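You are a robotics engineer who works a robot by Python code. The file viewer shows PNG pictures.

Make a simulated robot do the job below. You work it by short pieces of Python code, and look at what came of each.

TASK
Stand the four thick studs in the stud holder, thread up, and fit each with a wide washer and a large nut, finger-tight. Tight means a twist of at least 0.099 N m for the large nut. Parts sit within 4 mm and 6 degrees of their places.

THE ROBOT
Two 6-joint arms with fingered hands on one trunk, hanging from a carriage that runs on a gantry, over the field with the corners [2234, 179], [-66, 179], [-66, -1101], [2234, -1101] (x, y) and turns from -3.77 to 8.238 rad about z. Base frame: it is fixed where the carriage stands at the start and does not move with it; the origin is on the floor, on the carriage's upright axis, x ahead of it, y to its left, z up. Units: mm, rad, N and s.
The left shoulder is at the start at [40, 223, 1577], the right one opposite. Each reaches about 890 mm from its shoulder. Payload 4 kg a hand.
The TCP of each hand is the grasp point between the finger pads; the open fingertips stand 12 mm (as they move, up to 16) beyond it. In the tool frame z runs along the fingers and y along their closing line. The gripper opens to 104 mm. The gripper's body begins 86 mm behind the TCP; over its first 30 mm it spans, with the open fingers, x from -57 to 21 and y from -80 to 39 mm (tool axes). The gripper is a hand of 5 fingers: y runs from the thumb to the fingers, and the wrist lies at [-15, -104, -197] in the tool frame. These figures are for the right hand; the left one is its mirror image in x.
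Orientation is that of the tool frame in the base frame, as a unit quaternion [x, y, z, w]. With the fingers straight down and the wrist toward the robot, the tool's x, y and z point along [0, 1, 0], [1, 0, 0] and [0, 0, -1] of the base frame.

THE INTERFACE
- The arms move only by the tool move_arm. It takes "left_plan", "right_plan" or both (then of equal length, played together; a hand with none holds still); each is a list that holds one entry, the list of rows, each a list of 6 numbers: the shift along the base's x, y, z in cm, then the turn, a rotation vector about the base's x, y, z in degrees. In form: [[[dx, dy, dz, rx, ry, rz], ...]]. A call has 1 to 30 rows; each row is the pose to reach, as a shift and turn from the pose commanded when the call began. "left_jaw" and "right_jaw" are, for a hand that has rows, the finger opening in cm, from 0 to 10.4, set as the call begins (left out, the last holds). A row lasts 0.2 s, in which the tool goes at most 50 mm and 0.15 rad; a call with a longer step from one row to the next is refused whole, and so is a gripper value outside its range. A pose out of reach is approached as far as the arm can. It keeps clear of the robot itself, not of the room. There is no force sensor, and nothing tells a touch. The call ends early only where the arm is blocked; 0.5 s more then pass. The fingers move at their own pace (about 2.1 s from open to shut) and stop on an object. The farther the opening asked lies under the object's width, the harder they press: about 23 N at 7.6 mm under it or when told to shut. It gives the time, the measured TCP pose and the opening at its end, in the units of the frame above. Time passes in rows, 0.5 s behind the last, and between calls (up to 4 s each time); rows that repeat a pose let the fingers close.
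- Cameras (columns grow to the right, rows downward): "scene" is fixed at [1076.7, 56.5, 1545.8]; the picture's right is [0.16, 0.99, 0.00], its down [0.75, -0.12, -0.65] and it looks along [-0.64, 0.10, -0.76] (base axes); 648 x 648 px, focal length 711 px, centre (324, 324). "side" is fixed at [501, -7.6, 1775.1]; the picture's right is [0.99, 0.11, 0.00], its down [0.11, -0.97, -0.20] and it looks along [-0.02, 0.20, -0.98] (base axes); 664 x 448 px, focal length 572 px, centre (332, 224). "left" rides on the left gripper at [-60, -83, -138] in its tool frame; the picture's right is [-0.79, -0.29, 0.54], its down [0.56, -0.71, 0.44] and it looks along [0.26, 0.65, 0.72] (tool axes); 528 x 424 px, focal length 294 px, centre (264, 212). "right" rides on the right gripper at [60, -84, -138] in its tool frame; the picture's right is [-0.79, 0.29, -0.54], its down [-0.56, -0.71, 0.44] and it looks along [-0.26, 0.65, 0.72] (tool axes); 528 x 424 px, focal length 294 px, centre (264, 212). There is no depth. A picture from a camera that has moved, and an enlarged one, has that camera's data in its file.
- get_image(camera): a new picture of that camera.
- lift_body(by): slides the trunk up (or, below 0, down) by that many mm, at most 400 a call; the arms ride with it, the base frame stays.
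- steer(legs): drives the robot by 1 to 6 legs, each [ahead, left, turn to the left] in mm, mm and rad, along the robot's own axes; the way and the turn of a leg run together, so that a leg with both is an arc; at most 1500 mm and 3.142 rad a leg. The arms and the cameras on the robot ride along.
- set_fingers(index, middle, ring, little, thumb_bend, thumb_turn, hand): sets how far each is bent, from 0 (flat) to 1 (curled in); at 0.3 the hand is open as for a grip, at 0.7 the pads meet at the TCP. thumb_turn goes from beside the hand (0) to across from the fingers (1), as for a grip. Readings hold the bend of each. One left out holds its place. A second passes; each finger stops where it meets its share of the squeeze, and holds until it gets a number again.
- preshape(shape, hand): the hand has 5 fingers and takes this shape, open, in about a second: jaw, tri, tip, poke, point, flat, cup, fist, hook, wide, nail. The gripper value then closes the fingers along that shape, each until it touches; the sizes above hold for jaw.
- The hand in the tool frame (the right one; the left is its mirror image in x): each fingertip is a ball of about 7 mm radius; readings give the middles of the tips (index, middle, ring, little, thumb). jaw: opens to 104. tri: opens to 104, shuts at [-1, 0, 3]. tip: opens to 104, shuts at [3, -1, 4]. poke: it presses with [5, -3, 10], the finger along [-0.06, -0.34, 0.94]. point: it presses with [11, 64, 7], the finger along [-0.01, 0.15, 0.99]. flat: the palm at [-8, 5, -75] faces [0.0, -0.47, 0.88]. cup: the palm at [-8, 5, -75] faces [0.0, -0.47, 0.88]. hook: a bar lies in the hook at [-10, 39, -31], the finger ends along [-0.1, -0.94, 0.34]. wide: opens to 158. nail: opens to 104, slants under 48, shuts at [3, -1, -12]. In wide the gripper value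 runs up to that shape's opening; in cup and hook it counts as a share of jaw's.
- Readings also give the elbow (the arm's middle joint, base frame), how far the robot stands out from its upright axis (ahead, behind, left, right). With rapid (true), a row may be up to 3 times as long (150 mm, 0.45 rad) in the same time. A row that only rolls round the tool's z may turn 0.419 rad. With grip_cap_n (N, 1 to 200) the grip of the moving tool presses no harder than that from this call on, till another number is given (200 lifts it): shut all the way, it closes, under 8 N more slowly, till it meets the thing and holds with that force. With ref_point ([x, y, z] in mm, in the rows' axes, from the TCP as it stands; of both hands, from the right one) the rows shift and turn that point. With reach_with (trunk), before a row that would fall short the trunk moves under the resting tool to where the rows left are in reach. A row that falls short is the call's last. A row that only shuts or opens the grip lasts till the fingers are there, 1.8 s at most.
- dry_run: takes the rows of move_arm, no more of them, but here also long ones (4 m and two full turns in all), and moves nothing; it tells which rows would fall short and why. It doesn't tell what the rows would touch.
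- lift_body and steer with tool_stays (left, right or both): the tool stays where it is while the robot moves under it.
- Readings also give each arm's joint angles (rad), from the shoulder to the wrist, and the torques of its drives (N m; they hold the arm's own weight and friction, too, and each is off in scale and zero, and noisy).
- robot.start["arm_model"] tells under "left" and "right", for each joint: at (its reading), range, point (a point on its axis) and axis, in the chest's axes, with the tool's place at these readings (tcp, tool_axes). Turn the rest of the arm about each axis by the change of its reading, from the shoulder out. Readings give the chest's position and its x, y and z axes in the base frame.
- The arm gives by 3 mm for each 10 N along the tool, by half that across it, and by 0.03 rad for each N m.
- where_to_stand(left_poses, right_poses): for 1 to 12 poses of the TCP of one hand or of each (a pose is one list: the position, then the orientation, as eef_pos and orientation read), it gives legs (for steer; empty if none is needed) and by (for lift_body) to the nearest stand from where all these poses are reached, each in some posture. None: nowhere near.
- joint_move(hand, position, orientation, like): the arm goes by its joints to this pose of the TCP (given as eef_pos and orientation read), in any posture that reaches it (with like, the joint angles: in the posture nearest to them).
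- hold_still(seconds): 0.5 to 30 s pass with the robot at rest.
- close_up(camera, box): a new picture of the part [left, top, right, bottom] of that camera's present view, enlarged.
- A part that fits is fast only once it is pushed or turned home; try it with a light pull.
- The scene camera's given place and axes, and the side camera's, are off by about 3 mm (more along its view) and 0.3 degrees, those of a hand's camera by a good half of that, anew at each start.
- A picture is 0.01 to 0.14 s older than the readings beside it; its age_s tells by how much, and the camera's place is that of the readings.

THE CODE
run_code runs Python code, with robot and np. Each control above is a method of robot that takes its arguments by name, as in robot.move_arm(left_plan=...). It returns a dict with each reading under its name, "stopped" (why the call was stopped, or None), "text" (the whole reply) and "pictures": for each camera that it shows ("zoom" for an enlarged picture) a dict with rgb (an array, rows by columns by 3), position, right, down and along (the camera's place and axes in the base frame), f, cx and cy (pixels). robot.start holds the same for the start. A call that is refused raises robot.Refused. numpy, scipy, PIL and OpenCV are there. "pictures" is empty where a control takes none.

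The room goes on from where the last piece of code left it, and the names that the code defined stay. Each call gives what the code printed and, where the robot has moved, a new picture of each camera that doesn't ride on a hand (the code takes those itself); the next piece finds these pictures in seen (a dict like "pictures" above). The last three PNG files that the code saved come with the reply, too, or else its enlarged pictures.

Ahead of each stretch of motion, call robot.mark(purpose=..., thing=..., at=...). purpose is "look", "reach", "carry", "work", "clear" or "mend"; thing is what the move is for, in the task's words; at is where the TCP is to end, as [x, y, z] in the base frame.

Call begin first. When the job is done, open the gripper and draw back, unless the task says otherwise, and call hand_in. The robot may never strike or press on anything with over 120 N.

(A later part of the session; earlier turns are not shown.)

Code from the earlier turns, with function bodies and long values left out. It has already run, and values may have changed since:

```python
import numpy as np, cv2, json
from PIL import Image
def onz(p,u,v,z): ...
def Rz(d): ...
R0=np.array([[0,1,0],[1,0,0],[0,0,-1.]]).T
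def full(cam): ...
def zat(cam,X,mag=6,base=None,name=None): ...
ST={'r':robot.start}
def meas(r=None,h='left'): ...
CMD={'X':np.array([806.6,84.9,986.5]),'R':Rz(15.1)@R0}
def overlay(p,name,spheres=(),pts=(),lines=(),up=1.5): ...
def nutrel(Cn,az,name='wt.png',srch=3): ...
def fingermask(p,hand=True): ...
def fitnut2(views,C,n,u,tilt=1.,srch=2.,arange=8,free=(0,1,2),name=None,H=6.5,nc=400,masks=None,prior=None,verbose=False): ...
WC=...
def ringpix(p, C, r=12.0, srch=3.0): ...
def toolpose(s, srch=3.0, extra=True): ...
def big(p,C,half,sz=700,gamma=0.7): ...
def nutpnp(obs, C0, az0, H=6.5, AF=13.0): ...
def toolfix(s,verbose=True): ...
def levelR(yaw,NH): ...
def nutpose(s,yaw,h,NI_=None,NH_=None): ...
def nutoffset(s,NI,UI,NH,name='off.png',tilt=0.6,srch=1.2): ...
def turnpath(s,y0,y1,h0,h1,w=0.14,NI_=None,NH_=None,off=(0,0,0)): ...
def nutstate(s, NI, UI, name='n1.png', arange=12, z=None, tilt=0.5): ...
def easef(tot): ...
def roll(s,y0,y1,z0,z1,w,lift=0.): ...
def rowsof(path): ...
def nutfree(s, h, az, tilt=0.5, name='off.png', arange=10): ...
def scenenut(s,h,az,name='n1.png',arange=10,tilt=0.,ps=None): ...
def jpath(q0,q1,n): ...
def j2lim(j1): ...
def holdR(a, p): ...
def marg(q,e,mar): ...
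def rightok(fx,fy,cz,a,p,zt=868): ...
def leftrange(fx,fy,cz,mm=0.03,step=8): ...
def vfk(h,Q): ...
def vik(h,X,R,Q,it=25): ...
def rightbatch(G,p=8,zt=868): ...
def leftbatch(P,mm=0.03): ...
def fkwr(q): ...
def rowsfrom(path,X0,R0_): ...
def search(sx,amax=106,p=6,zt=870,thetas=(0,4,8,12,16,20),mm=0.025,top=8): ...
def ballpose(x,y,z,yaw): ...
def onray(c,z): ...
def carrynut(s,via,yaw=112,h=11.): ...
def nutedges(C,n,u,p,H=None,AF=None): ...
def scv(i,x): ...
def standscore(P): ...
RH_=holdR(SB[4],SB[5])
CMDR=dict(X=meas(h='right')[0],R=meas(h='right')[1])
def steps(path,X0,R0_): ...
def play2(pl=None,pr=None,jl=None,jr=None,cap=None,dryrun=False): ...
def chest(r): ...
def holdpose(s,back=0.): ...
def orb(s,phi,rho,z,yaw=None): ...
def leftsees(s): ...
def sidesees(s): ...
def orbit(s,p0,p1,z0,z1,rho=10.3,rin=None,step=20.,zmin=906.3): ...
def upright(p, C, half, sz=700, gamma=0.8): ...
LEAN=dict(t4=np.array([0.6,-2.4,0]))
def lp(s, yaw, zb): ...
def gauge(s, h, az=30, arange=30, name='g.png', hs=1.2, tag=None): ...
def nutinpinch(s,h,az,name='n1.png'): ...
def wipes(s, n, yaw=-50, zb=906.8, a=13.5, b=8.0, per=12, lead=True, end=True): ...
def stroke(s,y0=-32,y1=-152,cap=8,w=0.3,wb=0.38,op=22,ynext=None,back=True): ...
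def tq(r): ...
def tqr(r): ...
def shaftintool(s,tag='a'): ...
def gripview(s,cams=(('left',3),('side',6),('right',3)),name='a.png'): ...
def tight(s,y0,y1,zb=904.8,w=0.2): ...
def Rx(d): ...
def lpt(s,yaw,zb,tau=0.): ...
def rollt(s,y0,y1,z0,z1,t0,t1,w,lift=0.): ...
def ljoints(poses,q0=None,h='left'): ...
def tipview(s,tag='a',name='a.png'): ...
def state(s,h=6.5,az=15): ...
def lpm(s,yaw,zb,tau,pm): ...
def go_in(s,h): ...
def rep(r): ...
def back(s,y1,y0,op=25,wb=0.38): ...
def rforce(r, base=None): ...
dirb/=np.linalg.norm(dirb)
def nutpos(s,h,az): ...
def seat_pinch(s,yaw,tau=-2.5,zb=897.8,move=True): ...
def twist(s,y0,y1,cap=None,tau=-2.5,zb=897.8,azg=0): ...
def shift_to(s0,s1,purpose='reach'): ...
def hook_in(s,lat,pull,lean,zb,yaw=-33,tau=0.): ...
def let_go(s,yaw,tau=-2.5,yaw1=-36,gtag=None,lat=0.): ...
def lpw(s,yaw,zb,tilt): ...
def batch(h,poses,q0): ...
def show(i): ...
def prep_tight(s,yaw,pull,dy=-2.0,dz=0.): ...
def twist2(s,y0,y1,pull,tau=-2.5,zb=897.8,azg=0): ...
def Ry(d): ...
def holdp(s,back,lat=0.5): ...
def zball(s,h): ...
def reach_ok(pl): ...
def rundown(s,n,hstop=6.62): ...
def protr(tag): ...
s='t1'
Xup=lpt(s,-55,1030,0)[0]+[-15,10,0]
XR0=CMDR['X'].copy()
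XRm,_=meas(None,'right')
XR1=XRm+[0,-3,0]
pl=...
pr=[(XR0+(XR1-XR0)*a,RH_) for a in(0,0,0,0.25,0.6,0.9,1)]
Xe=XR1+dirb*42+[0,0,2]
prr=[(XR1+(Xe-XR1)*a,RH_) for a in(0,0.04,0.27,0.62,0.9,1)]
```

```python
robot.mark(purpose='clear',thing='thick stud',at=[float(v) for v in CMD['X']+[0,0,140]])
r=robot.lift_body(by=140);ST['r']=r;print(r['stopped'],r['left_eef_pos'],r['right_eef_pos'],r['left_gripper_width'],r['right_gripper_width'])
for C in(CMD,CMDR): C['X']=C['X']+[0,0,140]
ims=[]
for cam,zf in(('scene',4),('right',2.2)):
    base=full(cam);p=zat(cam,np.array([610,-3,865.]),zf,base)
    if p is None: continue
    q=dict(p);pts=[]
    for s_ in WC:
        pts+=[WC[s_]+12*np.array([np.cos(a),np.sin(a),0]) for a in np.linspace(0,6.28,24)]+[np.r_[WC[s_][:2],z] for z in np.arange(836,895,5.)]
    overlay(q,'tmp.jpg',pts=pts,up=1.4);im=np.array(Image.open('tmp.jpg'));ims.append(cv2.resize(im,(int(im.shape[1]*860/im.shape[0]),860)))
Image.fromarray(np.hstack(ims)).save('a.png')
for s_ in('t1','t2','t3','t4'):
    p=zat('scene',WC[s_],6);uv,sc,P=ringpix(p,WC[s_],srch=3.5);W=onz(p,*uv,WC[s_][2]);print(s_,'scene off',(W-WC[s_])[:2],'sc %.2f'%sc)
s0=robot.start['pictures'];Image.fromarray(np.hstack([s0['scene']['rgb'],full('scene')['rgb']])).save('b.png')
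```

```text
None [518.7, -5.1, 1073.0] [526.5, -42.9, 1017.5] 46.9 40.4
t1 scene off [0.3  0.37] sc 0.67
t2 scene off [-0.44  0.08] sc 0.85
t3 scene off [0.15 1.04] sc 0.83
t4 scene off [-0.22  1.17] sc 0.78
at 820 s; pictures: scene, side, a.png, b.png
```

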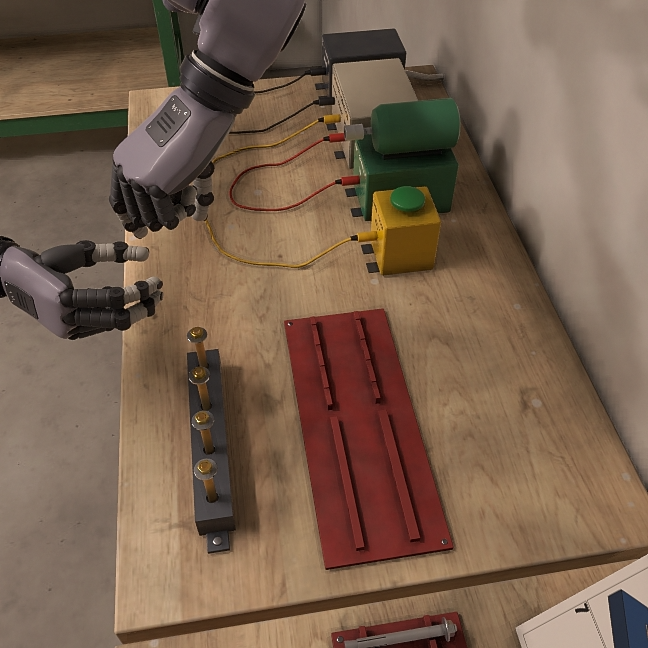

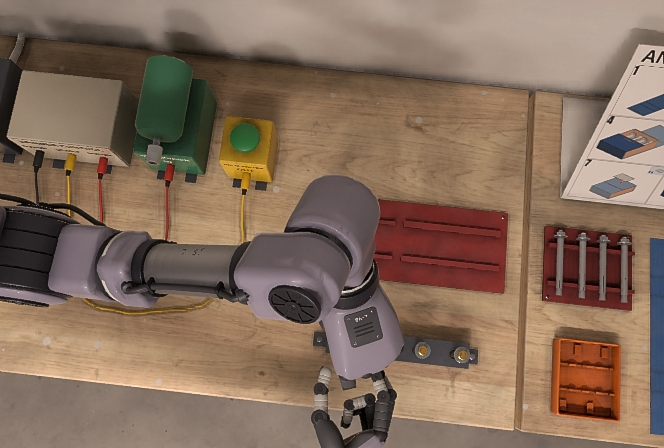

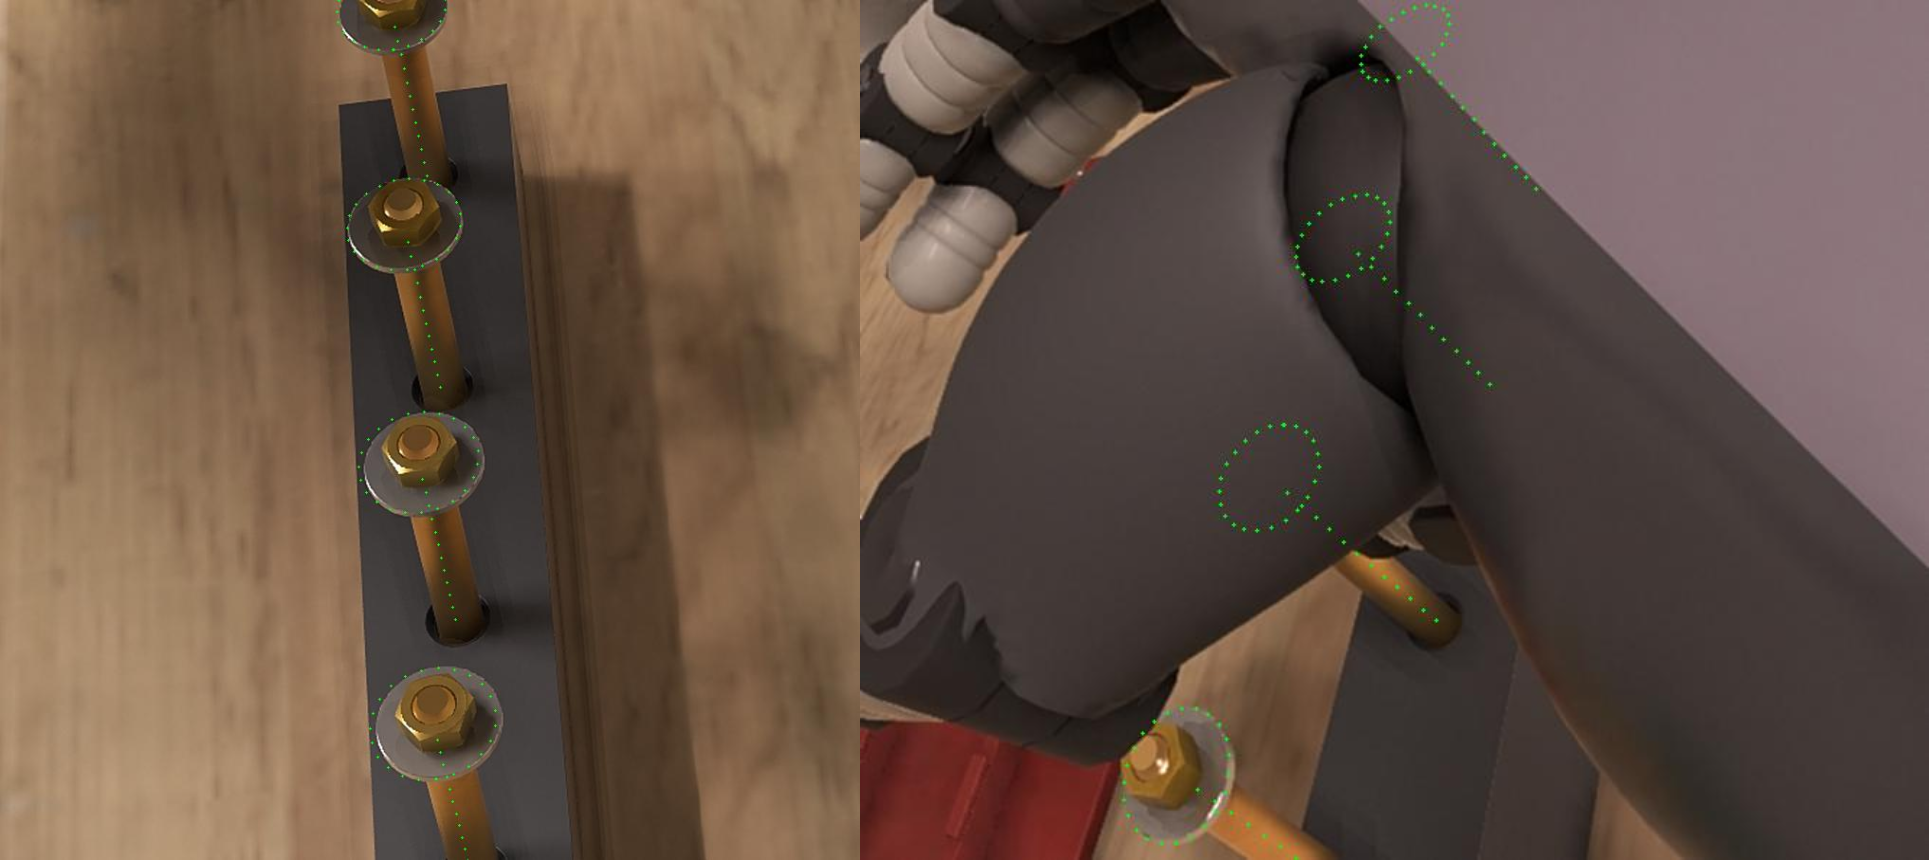

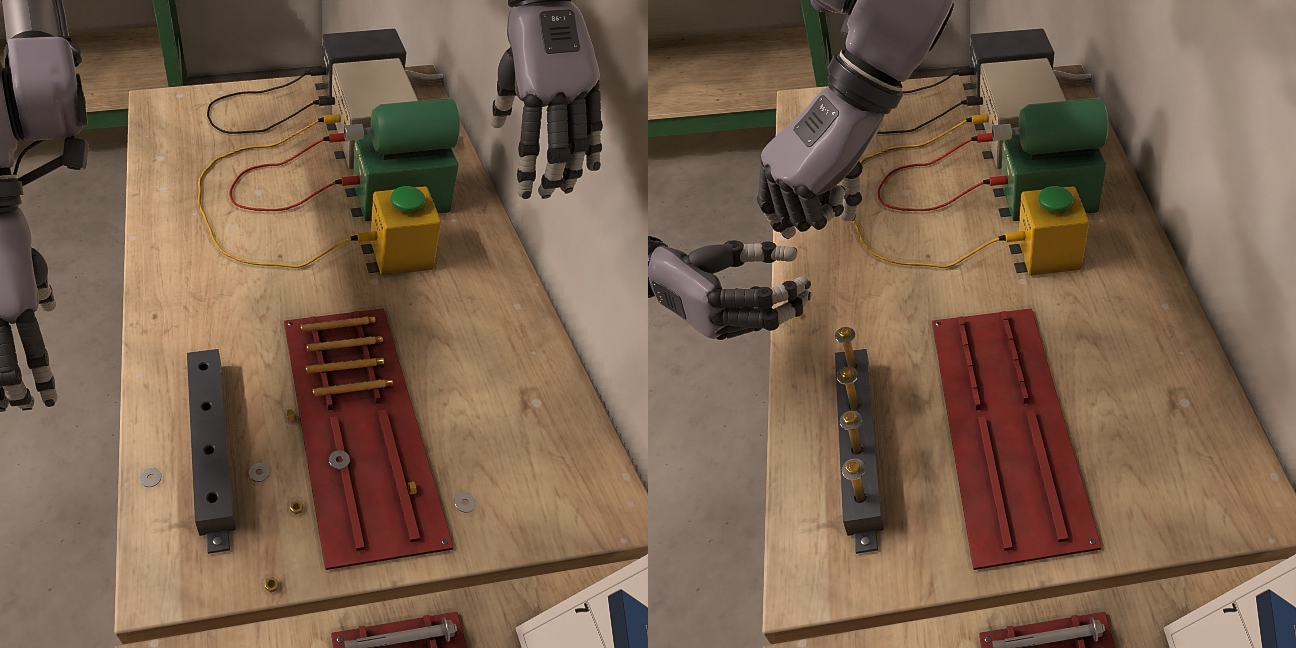

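Request:
hand_in()

```text
Handed in.
```

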